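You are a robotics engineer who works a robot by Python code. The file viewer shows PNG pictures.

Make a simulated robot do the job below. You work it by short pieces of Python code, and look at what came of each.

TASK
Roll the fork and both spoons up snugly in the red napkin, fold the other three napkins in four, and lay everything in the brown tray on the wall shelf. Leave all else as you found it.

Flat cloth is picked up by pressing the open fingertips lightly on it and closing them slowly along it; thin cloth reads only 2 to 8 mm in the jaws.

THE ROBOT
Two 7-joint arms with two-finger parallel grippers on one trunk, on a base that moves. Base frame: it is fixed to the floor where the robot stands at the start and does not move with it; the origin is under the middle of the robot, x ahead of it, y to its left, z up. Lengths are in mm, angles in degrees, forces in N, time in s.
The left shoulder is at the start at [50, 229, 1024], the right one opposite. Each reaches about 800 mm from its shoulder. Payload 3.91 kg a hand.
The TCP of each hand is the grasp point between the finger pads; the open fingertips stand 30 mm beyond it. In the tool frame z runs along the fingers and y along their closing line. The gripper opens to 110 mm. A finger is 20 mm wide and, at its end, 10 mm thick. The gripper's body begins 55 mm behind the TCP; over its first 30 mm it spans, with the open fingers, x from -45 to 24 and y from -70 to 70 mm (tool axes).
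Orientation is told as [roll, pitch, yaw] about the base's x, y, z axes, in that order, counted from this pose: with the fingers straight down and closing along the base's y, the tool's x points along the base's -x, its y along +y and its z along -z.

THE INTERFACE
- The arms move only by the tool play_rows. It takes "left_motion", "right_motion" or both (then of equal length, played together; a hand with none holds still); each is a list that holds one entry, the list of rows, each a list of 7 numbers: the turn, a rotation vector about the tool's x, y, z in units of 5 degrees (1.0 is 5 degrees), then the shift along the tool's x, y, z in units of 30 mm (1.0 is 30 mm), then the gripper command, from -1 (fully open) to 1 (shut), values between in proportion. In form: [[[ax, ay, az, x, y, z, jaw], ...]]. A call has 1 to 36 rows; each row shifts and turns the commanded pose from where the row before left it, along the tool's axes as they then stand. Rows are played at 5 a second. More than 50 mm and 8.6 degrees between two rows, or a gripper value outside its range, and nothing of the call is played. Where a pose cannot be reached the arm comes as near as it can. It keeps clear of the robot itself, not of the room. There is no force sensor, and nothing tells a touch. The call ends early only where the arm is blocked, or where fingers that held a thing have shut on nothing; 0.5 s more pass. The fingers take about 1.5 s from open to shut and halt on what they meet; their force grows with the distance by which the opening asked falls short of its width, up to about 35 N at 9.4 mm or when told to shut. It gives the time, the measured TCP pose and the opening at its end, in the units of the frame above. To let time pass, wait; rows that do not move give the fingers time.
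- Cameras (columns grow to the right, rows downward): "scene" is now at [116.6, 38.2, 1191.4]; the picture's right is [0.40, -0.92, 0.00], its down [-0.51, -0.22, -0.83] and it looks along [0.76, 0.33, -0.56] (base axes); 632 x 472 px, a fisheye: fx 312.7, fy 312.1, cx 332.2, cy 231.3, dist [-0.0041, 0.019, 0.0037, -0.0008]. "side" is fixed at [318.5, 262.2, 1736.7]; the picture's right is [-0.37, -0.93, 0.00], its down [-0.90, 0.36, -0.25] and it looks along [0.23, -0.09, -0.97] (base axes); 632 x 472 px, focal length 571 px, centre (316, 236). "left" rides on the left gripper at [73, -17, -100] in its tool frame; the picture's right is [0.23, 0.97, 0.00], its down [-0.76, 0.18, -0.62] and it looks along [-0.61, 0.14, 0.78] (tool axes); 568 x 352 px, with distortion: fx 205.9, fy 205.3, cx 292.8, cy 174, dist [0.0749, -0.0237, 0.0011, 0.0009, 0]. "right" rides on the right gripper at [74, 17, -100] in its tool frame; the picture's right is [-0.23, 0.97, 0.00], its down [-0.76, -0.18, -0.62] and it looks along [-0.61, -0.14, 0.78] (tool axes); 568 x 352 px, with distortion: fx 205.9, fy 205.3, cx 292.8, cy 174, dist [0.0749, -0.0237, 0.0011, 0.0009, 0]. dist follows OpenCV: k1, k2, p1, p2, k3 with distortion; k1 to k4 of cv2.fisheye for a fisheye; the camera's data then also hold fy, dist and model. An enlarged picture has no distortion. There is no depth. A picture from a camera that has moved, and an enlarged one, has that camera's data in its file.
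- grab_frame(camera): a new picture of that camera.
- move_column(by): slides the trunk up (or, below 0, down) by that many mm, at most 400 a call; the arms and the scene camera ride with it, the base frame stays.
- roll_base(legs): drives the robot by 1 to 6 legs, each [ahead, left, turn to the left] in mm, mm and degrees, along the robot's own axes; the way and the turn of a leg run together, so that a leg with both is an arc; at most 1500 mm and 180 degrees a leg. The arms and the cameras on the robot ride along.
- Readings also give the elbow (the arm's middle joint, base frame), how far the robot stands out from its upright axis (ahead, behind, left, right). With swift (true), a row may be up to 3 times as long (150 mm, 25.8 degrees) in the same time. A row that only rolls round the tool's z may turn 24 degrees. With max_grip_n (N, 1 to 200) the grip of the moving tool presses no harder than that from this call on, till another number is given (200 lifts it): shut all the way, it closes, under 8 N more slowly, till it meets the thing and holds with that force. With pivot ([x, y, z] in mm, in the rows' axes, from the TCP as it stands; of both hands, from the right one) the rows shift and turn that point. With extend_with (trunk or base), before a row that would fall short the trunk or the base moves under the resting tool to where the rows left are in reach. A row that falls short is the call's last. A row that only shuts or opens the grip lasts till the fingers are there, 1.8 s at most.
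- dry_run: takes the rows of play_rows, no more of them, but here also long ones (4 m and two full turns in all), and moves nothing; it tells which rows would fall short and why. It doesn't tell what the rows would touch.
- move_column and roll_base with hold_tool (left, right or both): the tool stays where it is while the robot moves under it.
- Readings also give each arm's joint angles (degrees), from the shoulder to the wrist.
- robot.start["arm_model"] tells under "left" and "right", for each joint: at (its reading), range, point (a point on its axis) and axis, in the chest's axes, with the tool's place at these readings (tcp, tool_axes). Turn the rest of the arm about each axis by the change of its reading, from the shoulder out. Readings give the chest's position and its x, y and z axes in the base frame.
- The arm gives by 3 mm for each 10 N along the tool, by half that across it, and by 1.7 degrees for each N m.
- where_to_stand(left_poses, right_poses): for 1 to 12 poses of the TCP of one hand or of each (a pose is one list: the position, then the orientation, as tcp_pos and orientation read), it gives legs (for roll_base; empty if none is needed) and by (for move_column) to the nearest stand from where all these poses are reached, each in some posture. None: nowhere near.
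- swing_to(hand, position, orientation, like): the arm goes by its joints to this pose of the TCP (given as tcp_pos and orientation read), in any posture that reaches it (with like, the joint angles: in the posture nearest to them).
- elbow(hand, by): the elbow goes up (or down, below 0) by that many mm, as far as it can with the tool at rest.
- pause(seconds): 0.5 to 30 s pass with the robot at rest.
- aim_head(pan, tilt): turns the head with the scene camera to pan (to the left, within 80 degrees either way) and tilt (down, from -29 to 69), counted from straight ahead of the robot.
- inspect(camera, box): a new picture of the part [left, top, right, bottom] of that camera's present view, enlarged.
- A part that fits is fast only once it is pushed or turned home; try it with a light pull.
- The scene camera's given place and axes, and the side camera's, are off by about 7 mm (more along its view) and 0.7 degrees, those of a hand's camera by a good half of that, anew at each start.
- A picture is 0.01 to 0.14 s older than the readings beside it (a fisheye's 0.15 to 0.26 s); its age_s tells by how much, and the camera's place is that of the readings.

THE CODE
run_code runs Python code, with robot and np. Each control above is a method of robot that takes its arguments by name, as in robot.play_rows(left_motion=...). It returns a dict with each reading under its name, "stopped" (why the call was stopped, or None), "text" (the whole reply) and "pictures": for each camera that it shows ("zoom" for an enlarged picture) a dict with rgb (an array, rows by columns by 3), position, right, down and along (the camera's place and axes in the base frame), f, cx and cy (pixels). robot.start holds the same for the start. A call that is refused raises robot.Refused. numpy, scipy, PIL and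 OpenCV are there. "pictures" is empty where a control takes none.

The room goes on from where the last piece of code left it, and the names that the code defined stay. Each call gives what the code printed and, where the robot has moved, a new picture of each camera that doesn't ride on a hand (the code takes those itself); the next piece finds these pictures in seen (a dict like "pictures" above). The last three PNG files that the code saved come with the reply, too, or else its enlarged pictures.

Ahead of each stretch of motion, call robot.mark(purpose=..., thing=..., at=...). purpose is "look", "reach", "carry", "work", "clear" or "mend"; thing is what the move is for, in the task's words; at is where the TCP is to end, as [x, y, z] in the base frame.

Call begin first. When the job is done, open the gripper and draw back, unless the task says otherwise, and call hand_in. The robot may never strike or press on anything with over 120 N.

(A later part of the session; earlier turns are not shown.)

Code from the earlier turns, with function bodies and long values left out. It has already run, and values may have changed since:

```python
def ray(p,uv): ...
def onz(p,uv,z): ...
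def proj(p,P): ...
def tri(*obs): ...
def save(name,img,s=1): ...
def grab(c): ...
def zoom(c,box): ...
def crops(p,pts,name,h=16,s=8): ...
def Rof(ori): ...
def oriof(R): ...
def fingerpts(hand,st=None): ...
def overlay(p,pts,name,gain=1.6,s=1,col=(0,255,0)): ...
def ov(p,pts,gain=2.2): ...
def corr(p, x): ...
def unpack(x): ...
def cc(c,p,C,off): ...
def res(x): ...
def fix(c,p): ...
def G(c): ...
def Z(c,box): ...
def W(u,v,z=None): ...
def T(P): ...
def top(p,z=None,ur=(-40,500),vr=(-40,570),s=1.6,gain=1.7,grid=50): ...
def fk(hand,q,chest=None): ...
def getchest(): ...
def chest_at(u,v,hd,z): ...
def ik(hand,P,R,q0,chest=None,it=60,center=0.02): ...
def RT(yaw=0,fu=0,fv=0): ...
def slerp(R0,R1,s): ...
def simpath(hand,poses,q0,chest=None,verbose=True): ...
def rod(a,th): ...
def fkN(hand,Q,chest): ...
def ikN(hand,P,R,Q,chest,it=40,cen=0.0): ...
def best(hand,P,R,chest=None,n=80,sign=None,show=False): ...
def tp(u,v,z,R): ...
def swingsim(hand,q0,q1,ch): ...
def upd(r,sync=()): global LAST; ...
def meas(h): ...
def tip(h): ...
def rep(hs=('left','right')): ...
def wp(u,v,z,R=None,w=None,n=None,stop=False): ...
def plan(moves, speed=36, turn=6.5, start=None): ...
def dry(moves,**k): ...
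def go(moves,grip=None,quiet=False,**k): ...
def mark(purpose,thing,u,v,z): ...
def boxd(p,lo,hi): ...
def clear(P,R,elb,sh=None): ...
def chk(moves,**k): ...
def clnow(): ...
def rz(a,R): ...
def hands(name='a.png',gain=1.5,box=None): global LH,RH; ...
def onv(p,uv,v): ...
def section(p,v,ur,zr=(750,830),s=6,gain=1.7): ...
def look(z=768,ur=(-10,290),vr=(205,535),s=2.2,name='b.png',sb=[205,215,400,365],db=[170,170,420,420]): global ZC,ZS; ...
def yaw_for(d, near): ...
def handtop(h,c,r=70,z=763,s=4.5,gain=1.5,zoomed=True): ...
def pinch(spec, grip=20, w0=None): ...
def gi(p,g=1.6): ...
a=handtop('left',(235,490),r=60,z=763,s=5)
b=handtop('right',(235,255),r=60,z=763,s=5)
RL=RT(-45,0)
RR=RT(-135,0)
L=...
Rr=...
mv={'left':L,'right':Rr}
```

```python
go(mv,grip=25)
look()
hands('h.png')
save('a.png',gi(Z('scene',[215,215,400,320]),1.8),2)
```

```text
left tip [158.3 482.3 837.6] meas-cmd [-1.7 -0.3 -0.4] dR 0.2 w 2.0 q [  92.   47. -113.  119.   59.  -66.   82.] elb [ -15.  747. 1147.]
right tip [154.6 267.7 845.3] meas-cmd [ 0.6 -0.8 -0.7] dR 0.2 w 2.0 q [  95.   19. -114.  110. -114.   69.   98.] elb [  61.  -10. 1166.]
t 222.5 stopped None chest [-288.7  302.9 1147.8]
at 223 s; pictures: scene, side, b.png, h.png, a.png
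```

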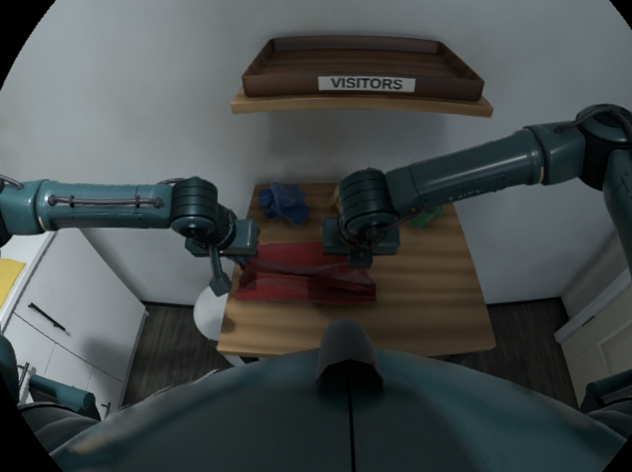

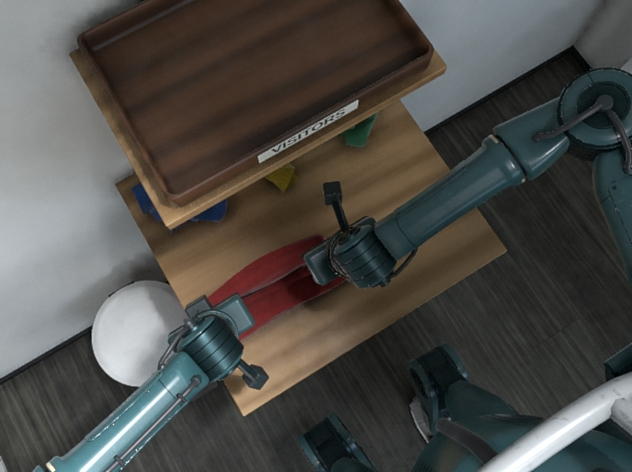

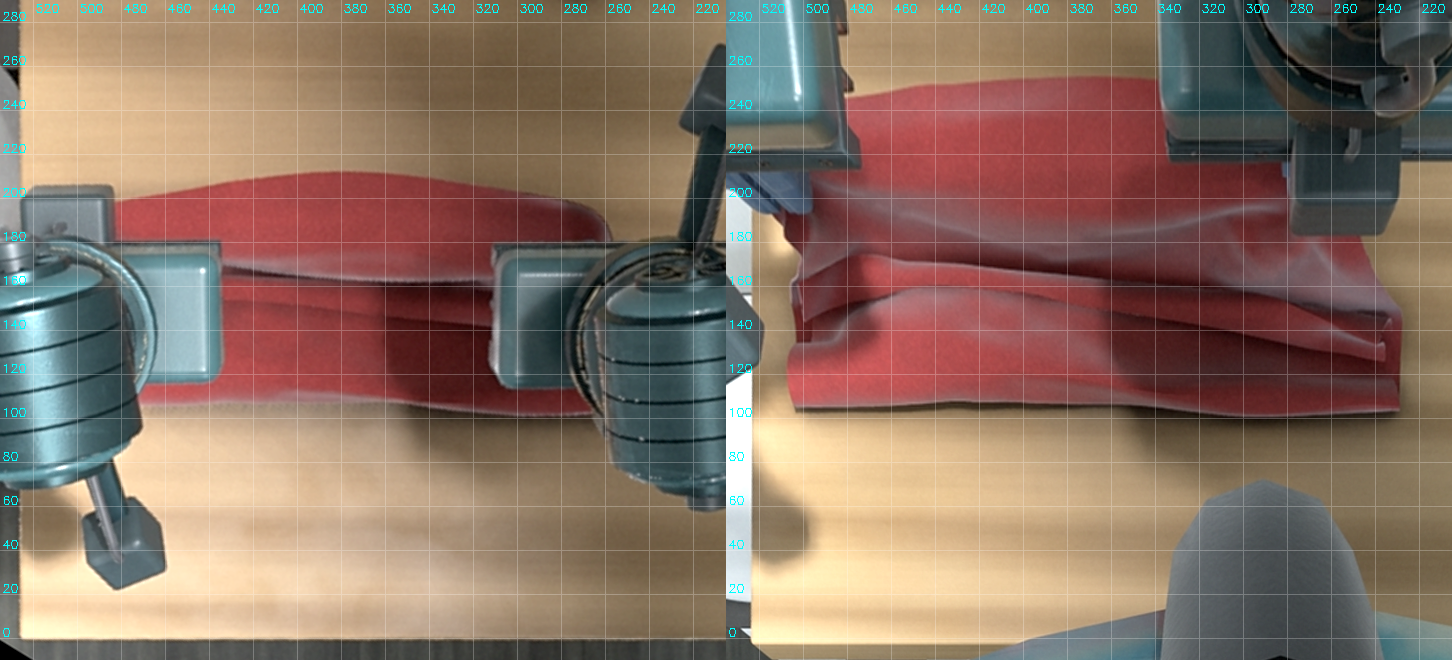

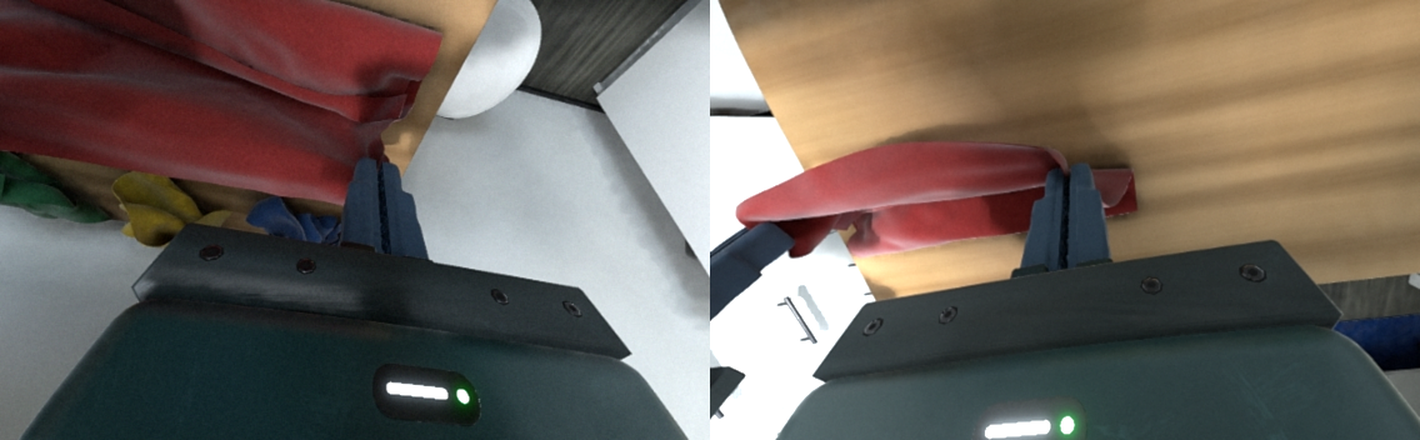

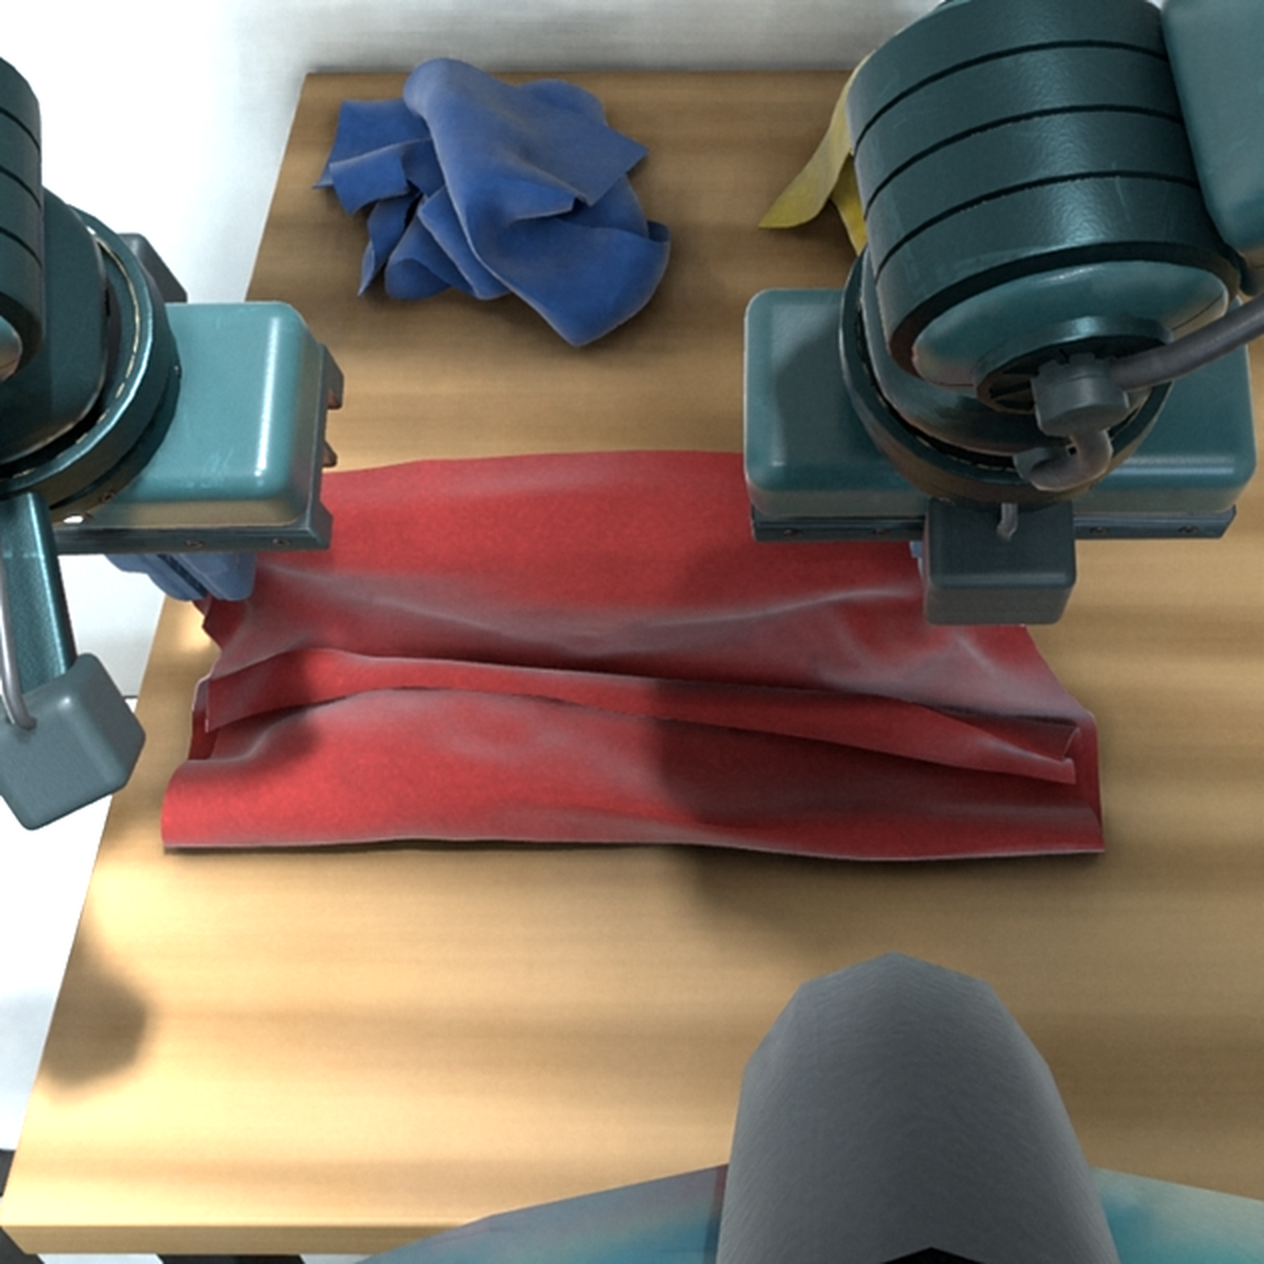

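```python
mark('work','red napkin',95,487,771)
L=[wp(126,484.5,832,RT(14,19),None,2),wp(103,486,811,RT(28,16),None,2),wp(94,487,786,RT(40,13),None,2),wp(95,487.5,771,RT(45,12),None,2,True)]
Rr=[wp(110,266,838,RT(-194,19),None,2),wp(83,264,813,RT(-208,16),None,2),wp(73,263,785,RT(-220,13),None,2),wp(74,262.5,769,RT(-225,12),None,2,True)]
mv={'left':L,'right':Rr}
r=chk(mv)
```

```text
left min shelf clearance 107 at row 0 of 8 end 153 margin 18 err 0.0 q [  77.   49. -109.  121.   54.  -68.  127.] elb [ -31.  756. 1095.]
right min shelf clearance 96 at row 0 of 8 end 130 margin 25 err 0.0 q [  79.   21. -111.  114. -123.   74.  147.] elb [  51.  -20. 1085.]
8 rows; every row is in reach
at 223 s; pictures: scene, side
```

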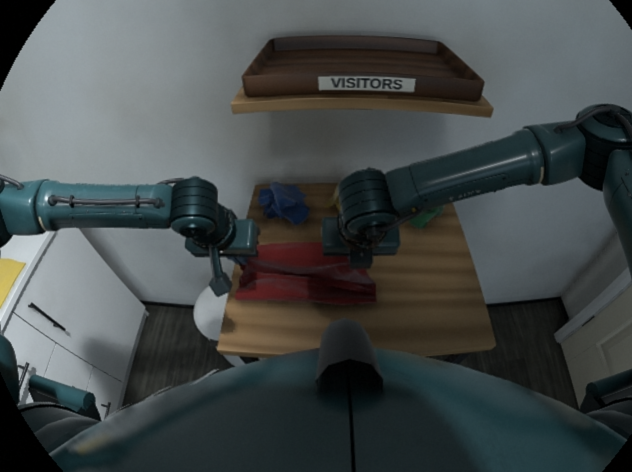

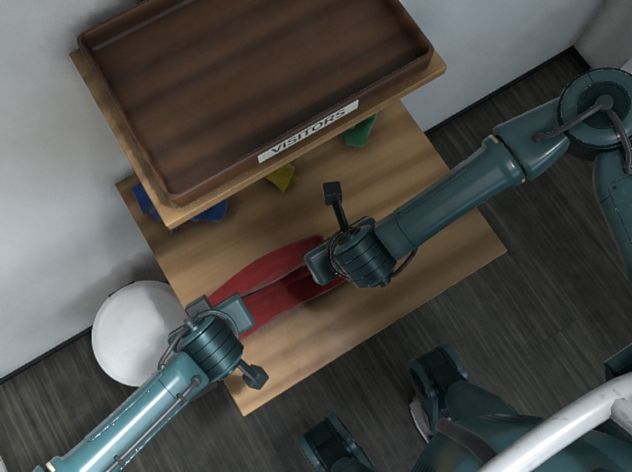

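```python
go(mv,grip=25)
look()
hands('h.png')
save('a.png',gi(Z('scene',[215,215,400,320]),1.8),2)
```

```text
left tip [ 91.7 480.6 771.6] meas-cmd [-3.3 -6.1  0.6] dR 1.5 w 2.3 q [  78.   50. -110.  122.   55.  -67.  127.] elb [ -30.  756. 1093.]
right tip [ 73.1 268.8 770.5] meas-cmd [-0.9  5.6  1.5] dR 1.5 w 2.0 q [  80.   21. -112.  115. -122.   72.  147.] elb [  53.  -19. 1086.]
t 224.8 stopped None chest [-288.9  303.3 1143.5]
at 225 s; pictures: scene, side, b.png, h.png, a.png
```

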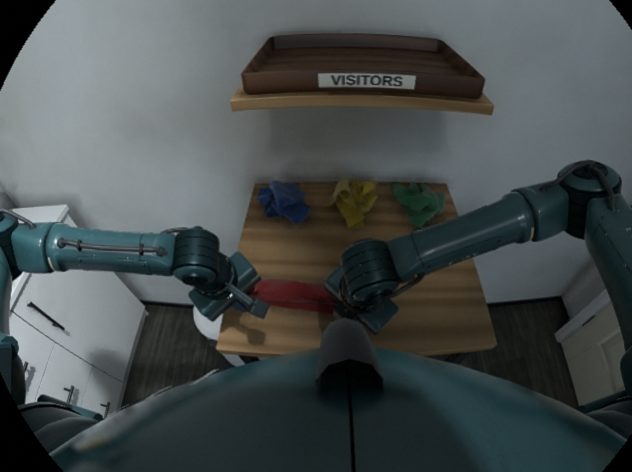

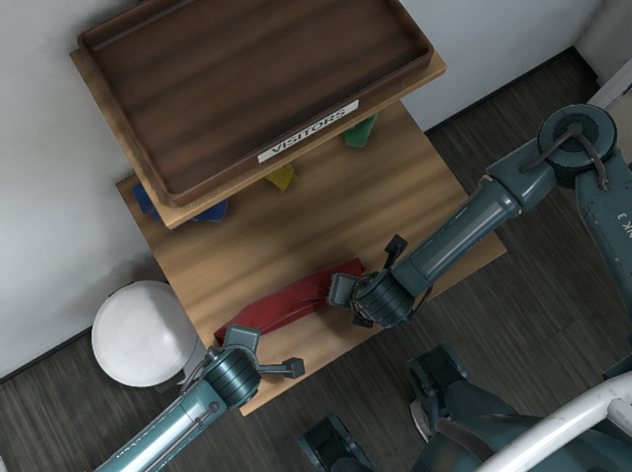

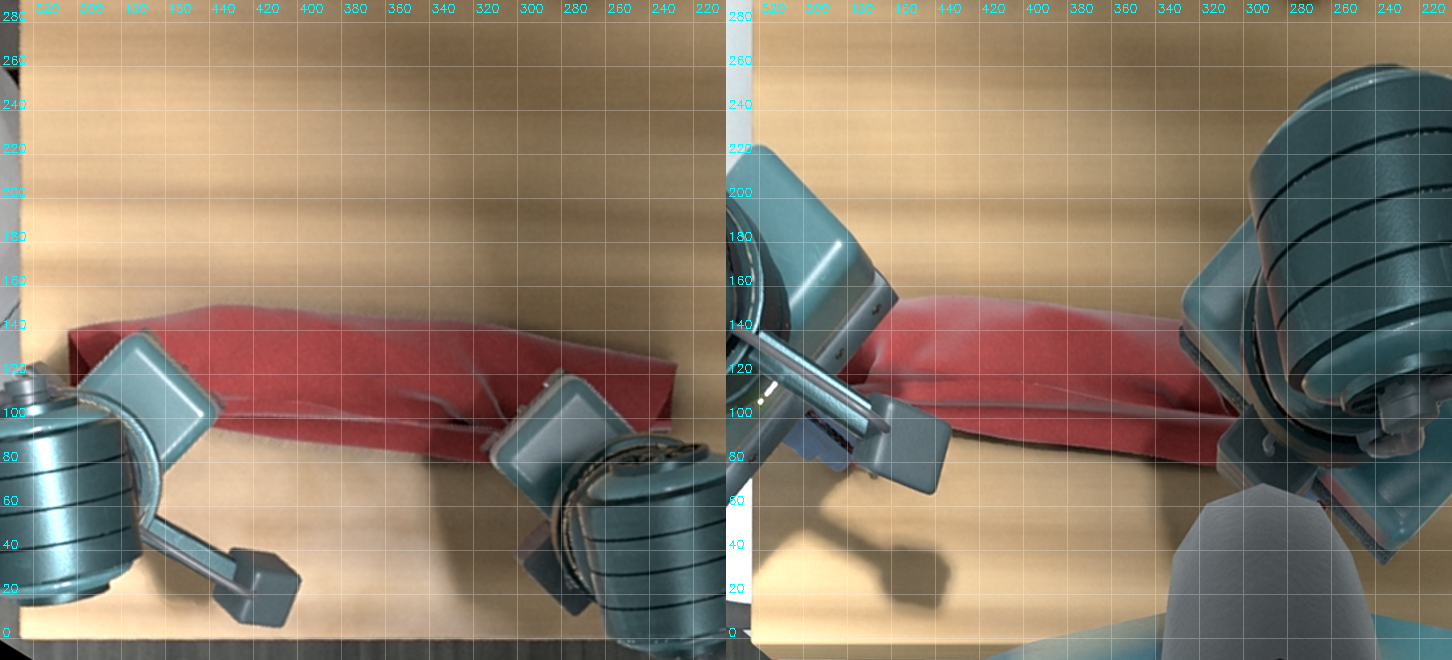

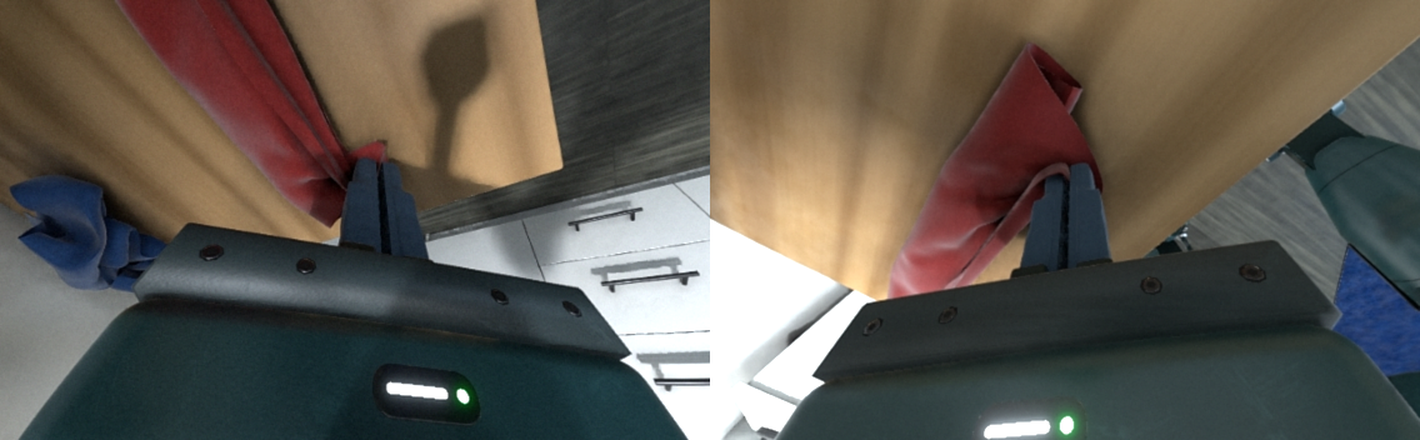

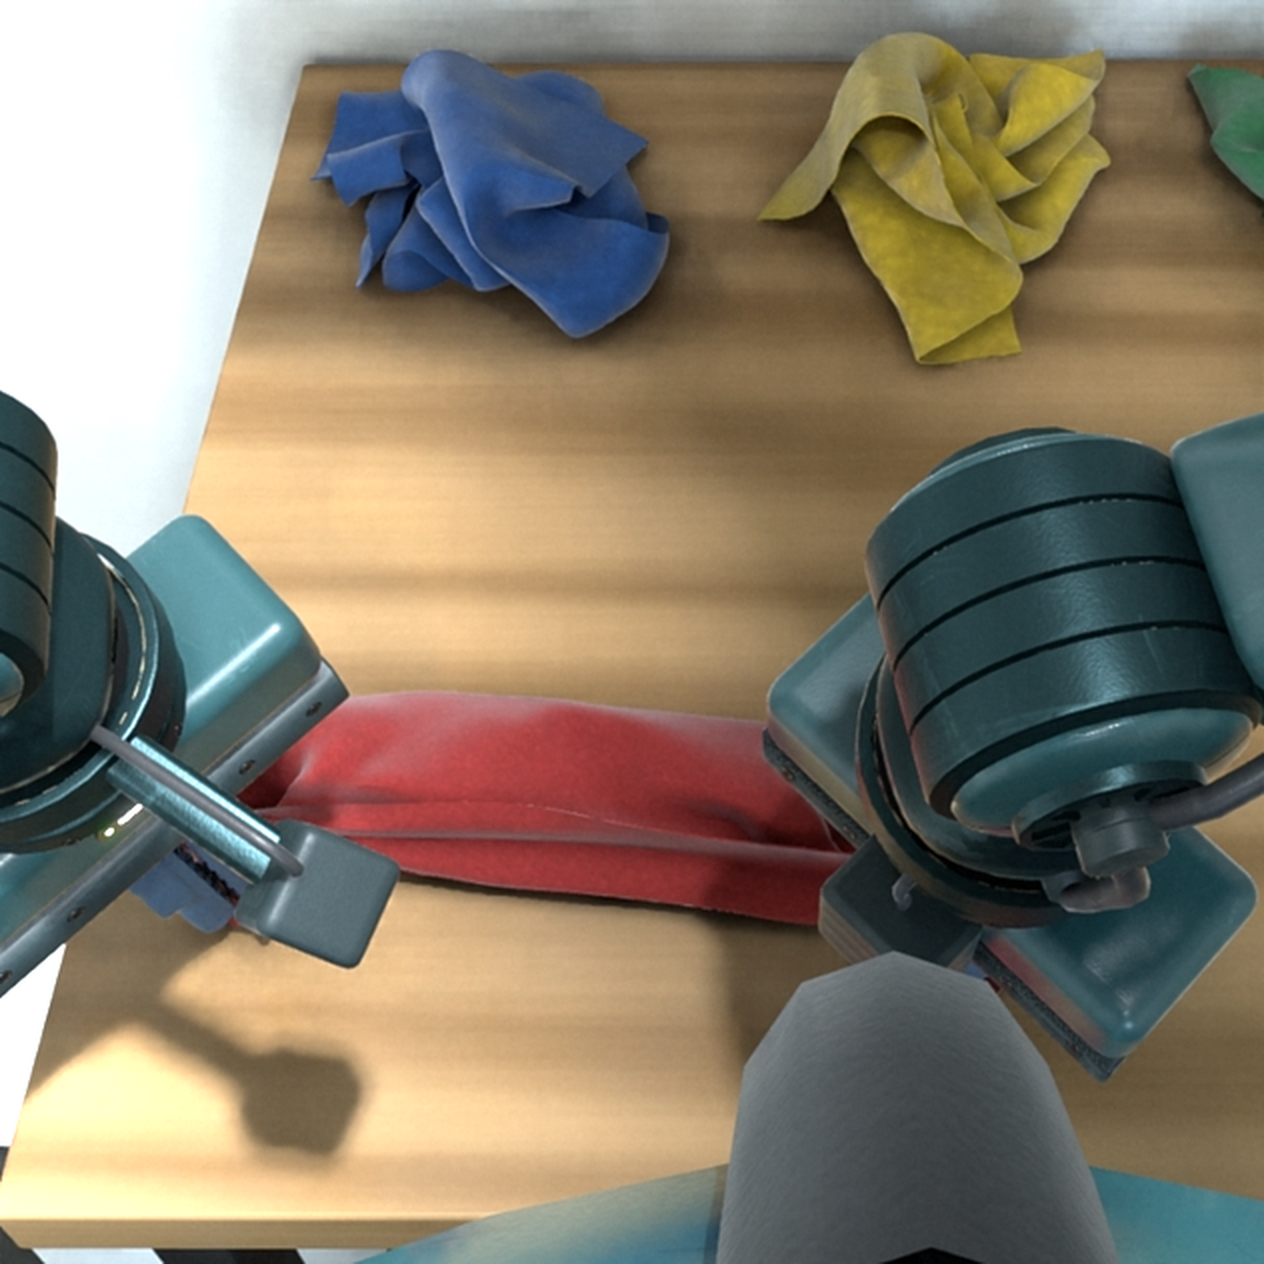

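```python
A=gi(Z('left',[100,0,340,190]),1.8);B=gi(Z('right',[130,20,370,240]),1.5)
save('a.png',np.hstack([A,B]),1.3)
save('c.png',gi(Z('side',[215,250,365,350]),1.5),2)
save('d.png',gi(Z('scene',[250,270,340,320]),1.9),2)
```

```text
at 225 s; pictures: a.png, c.png, d.png
```

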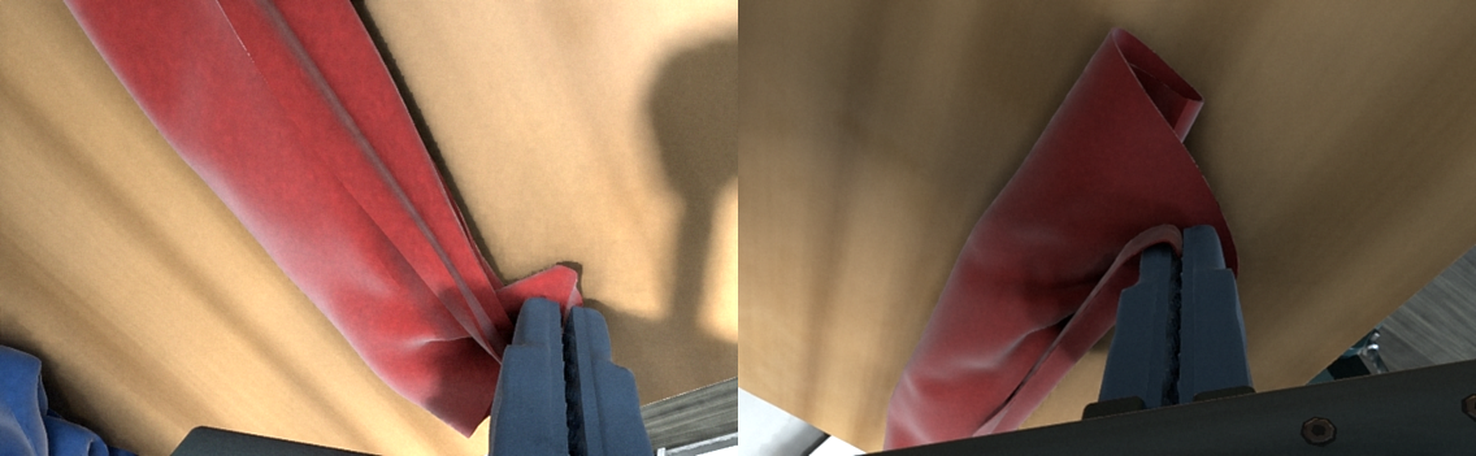

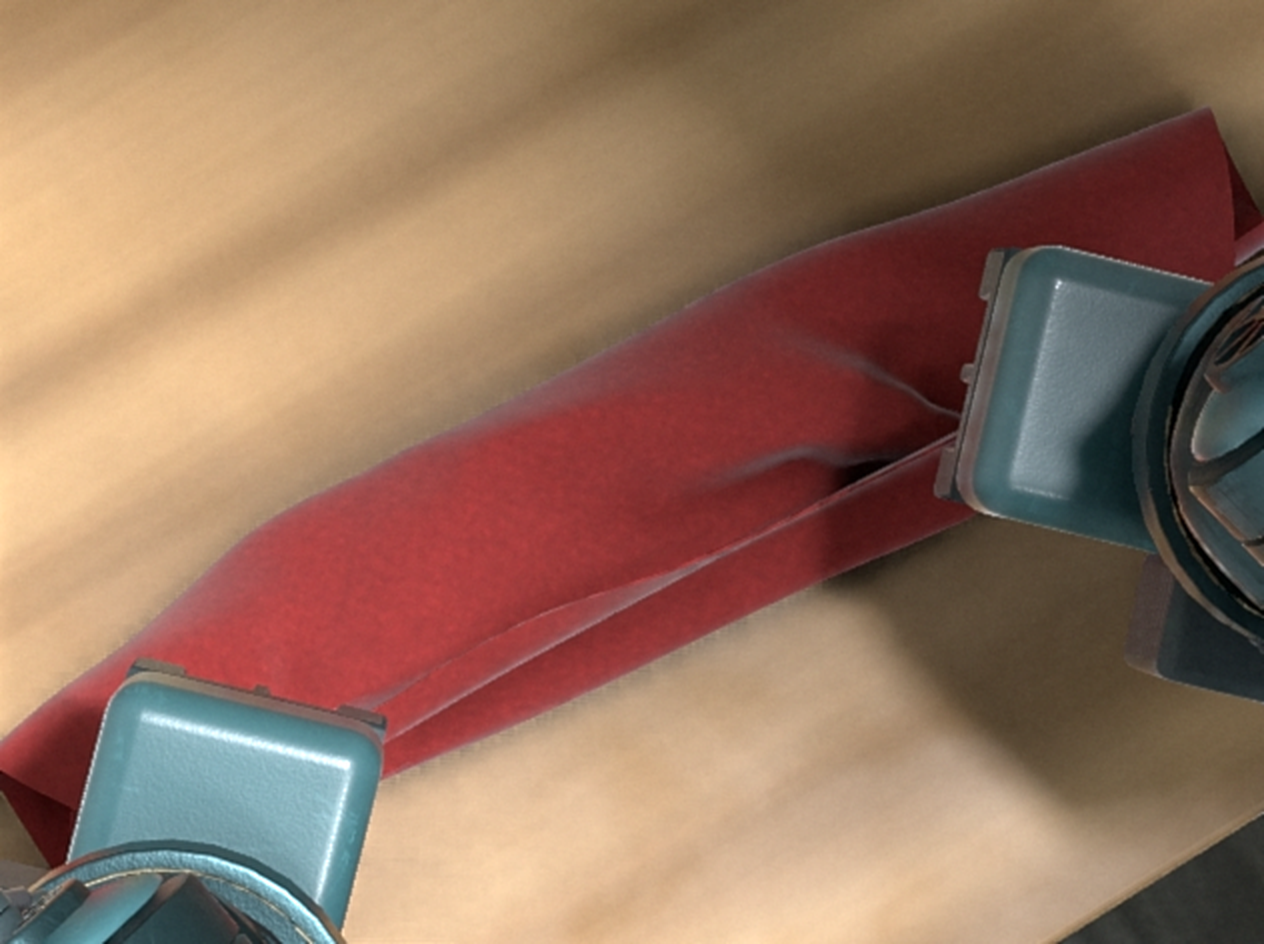

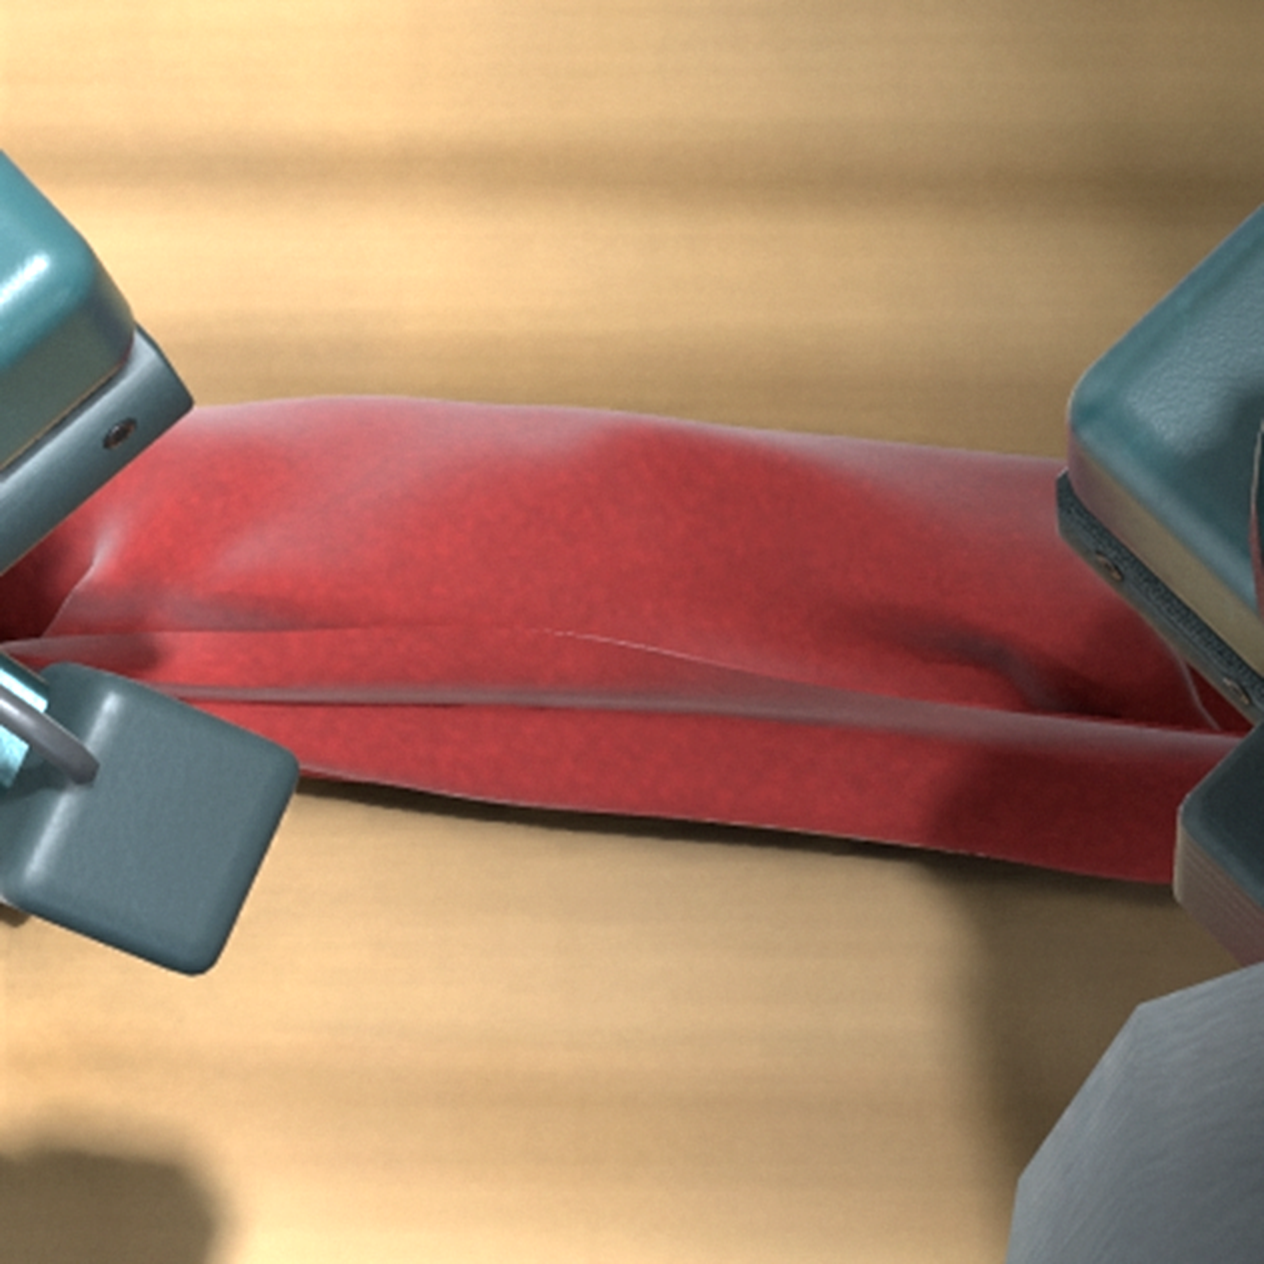

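```python
mark('mend','red napkin',86,486,770)
L=[wp(96,479.5,781,RT(36,12),None,2),wp(100,481,794,RT(-10,12),None,6),wp(97,484.5,797,RT(-60,10),None,6),wp(90,486,788,RT(-102,8),None,5),wp(86,486.5,771,RT(-135,6),None,4,True)]
Rr=[wp(75,270,780,RT(-216,12),None,2),wp(80,268.5,795,RT(-170,12),None,6),wp(77,265,798,RT(-120,10),None,6),wp(70,263.5,788,RT(-78,8),None,5),wp(67,263,770,RT(-45,6),None,4,True)]
mv={'left':L,'right':Rr}
r=chk(mv)
```

```text
left min shelf clearance 130 at row 14 of 28 end 140 margin 19 err 0.0 q [  95.   43. -128.  119.   68.  -57.  -52.] elb [  -1.  731. 1152.]
right min shelf clearance 106 at row 26 of 28 end 106 margin 20 err 0.0 q [  96.   13. -127.  112. -106.   56.  -31.] elb [  67.   21. 1165.]
28 rows; every row is in reach
at 225 s; pictures: scene, side
```

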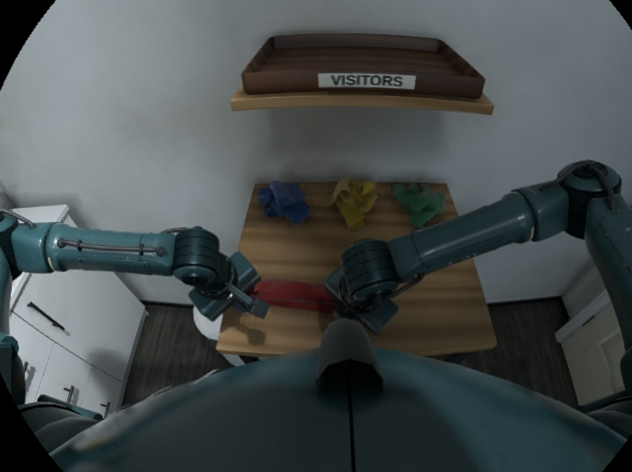

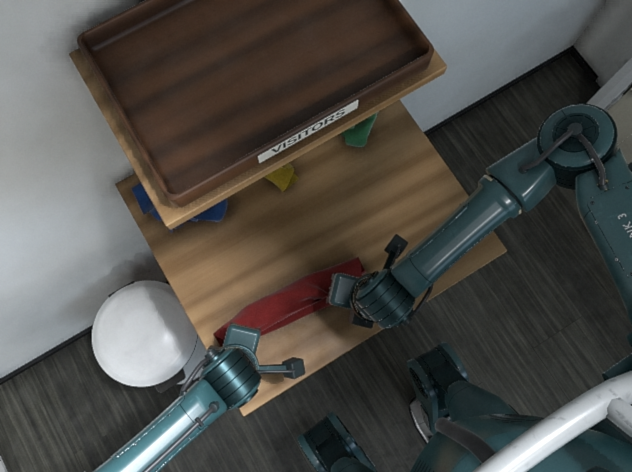

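```python
L=[wp(96,479.5,781,RT(36,12),None,2),wp(100,481,794,RT(-10,12),None,6),wp(97,484.5,797,RT(-60,10),None,6),wp(92,486,792,RT(-125,7),None,8,True)]
Rr=[wp(75,270,780,RT(-216,12),None,2),wp(80,268.5,795,RT(-170,12),None,6),wp(77,265,798,RT(-120,10),None,6),wp(72,263.5,792,RT(-55,7),None,8,True)]
go({'left':L,'right':Rr},grip=25)
look(ur=(20,200))
hands('h.png')
save('d.png',gi(Z('scene',[230,260,380,330]),1.9),2)
```

```text
left tip [ 90.8 486.  792. ] meas-cmd [-1.2  0.2  0. ] dR 0.3 w 2.0 q [  97.   44. -126.  121.   69.  -59.  -43.] elb [  -6.  737. 1162.]
right tip [ 72.8 262.8 792.1] meas-cmd [ 0.8 -0.6  0.1] dR 0.1 w 2.0 q [ 102.   12. -129.  114. -102.   54.  -20.] elb [  65.   27. 1195.]
t 230.7 stopped None chest [-288.6  303.1 1145.6]
at 231 s; pictures: scene, side, b.png, h.png, d.png
```

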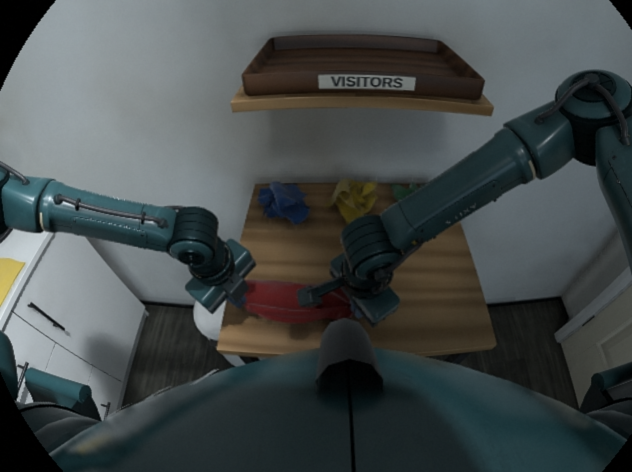

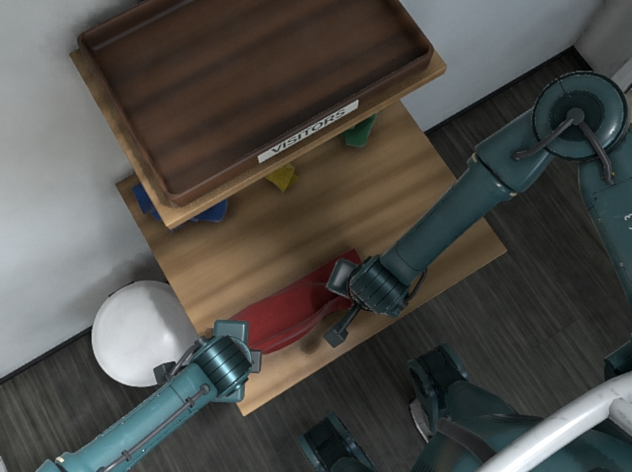

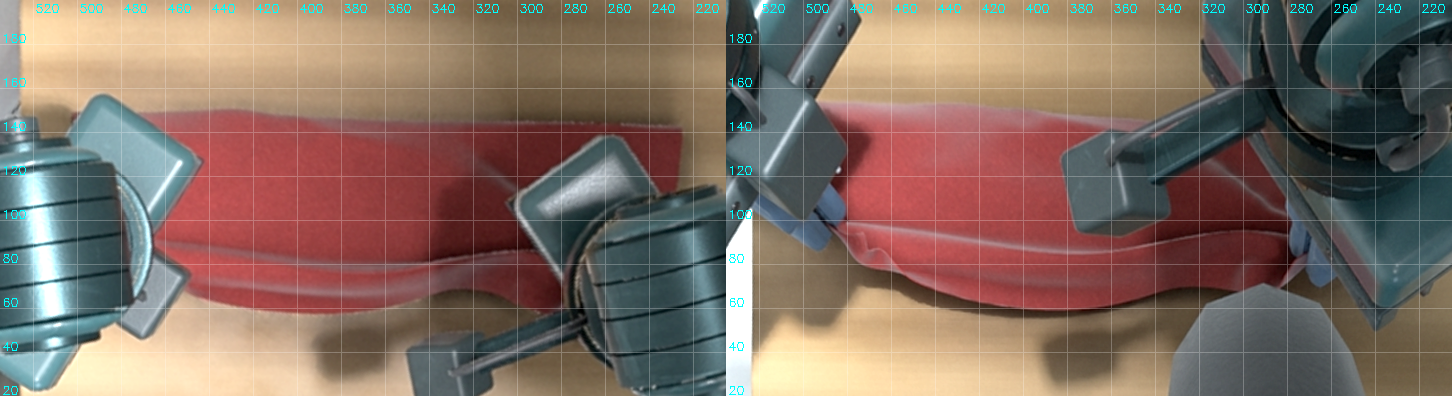

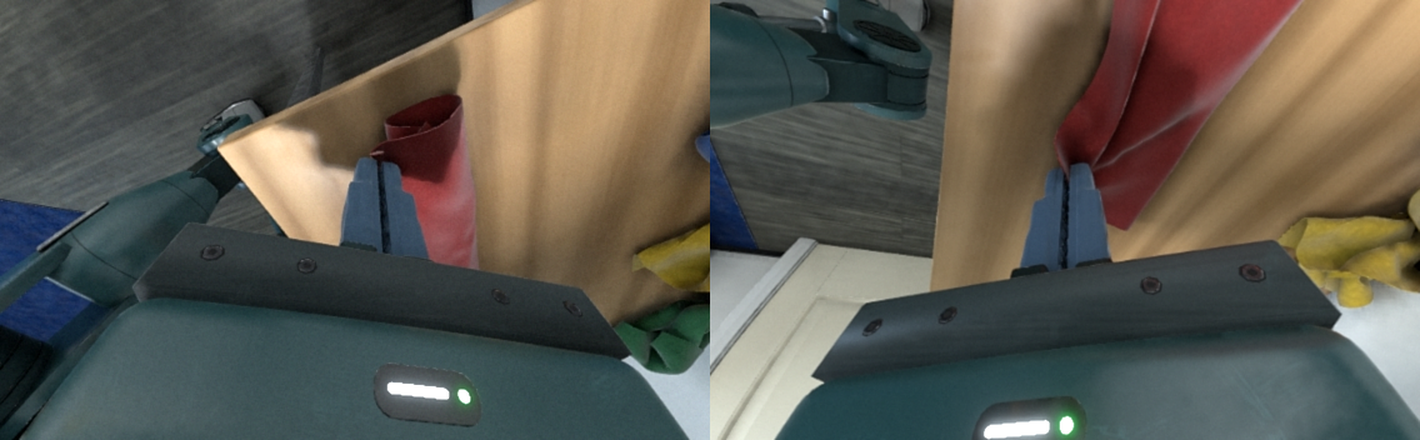

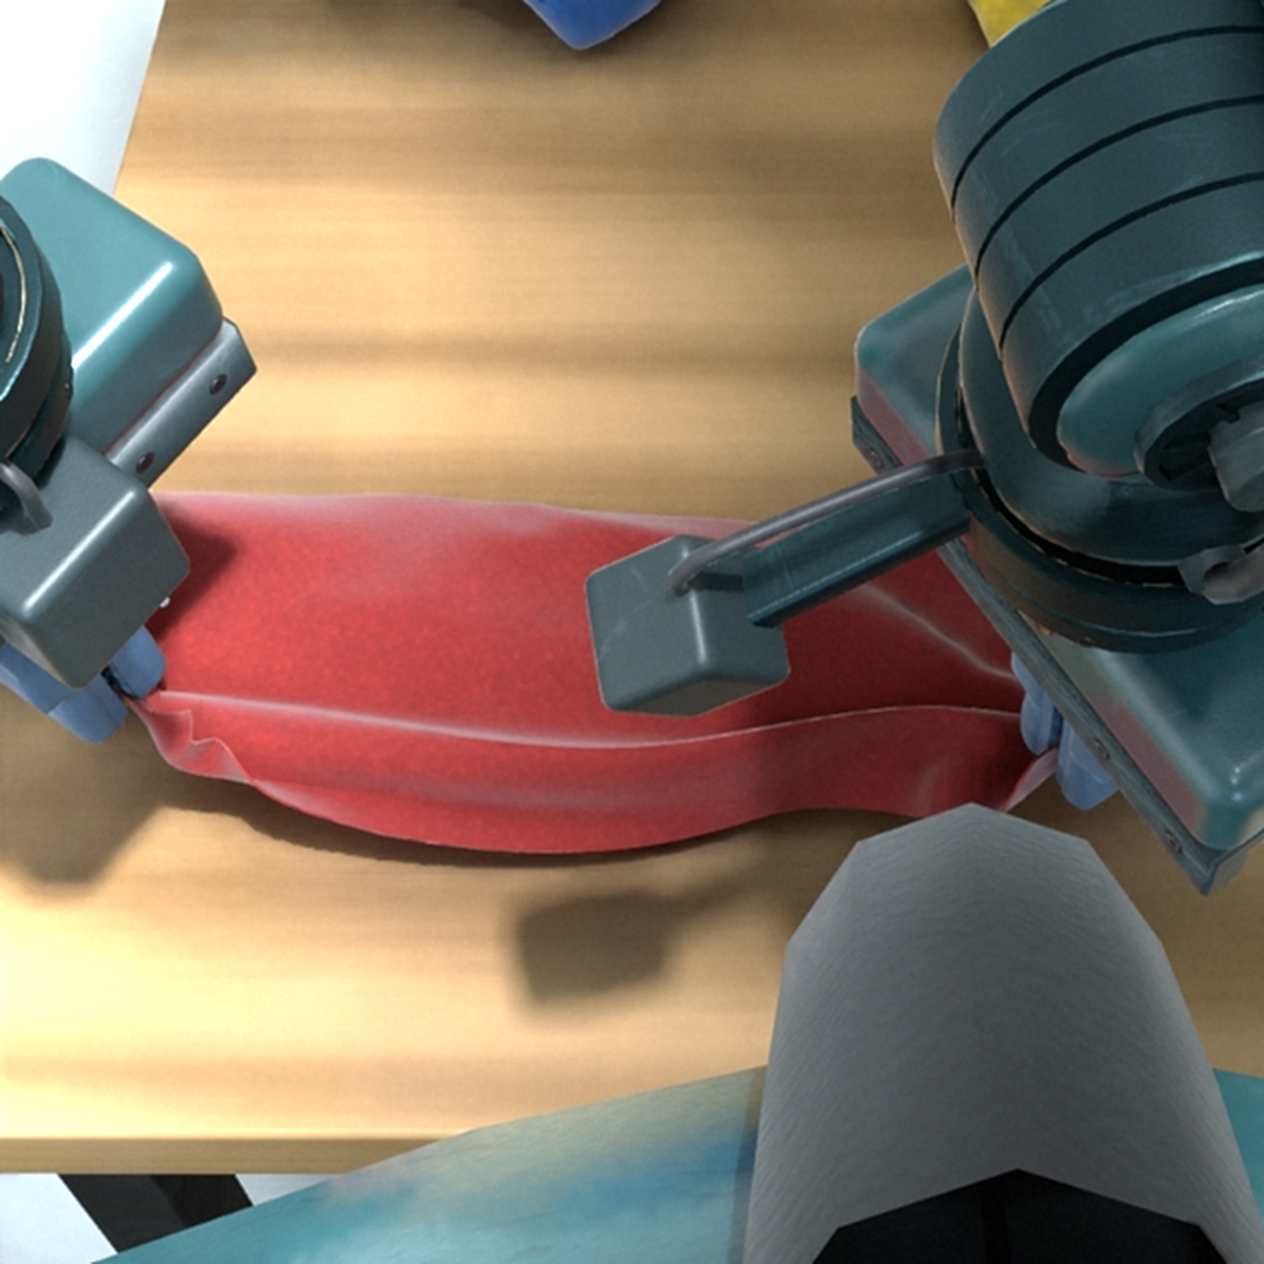

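```python
mark('work','red napkin',83,486,768)
L=[wp(84,486.5,780,RT(-133,6),None,2),wp(83,486.5,768,RT(-135,6),None,2,True),wp(81,487,768,RT(-135,6),15,2)]
Rr=[wp(63,263,780,RT(-47,6),None,2),wp(62,263,769,RT(-45,6),None,2,True),wp(60,262.5,769,RT(-45,6),15,2)]
go({'left':L,'right':Rr},grip=25)
mark('reach','rolled red napkin',126,492,800)
L=[wp(82,488,795,RT(-130,5),18,2),wp(108,491,808,RT(-106,2),50,3),wp(126,492,800,RT(-90,0),64,2,True)]
Rr=[wp(62,261,795,RT(-50,5),18,2),wp(98,253,808,RT(-74,2),50,3),wp(119,249,800,RT(-90,0),64,2,True)]
go({'left':L,'right':Rr})
look(ur=(20,200))
hands('h.png')
save('d.png',gi(Z('scene',[225,260,385,330]),1.9),2)
```

```text
left tip [ 79.6 487.6 768. ] meas-cmd [-1.3  0.6 -0. ] dR 0.1 w 14.8 q [  92.   44. -126.  120.   66.  -60.  -52.] elb [  -7.  739. 1140.]
right tip [ 60.3 261.7 768.6] meas-cmd [ 0.3 -0.9 -0.4] dR 0.2 w 14.8 q [  98.   12. -129.  114. -106.   54.  -29.] elb [  67.   26. 1172.]
t 237.5 stopped None chest [-288.6  303.3 1142.7]
left tip [125.3 492.  799.7] meas-cmd [-0.7 -0.1 -0.3] dR 0.1 w 64.4 q [  92.   43. -117.  109.   83.  -65.  -24.] elb [  -2.  733. 1147.]
right tip [118.7 248.1 800.2] meas-cmd [-0.3 -0.7  0.2] dR 0.3 w 64.4 q [  97.   18. -123.  102.  -89.   59.   -8.] elb [  62.   -3. 1174.]
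t 239.8 stopped None chest [-288.8  302.9 1146.2]
at 240 s; pictures: scene, side, b.png, h.png, d.png
```

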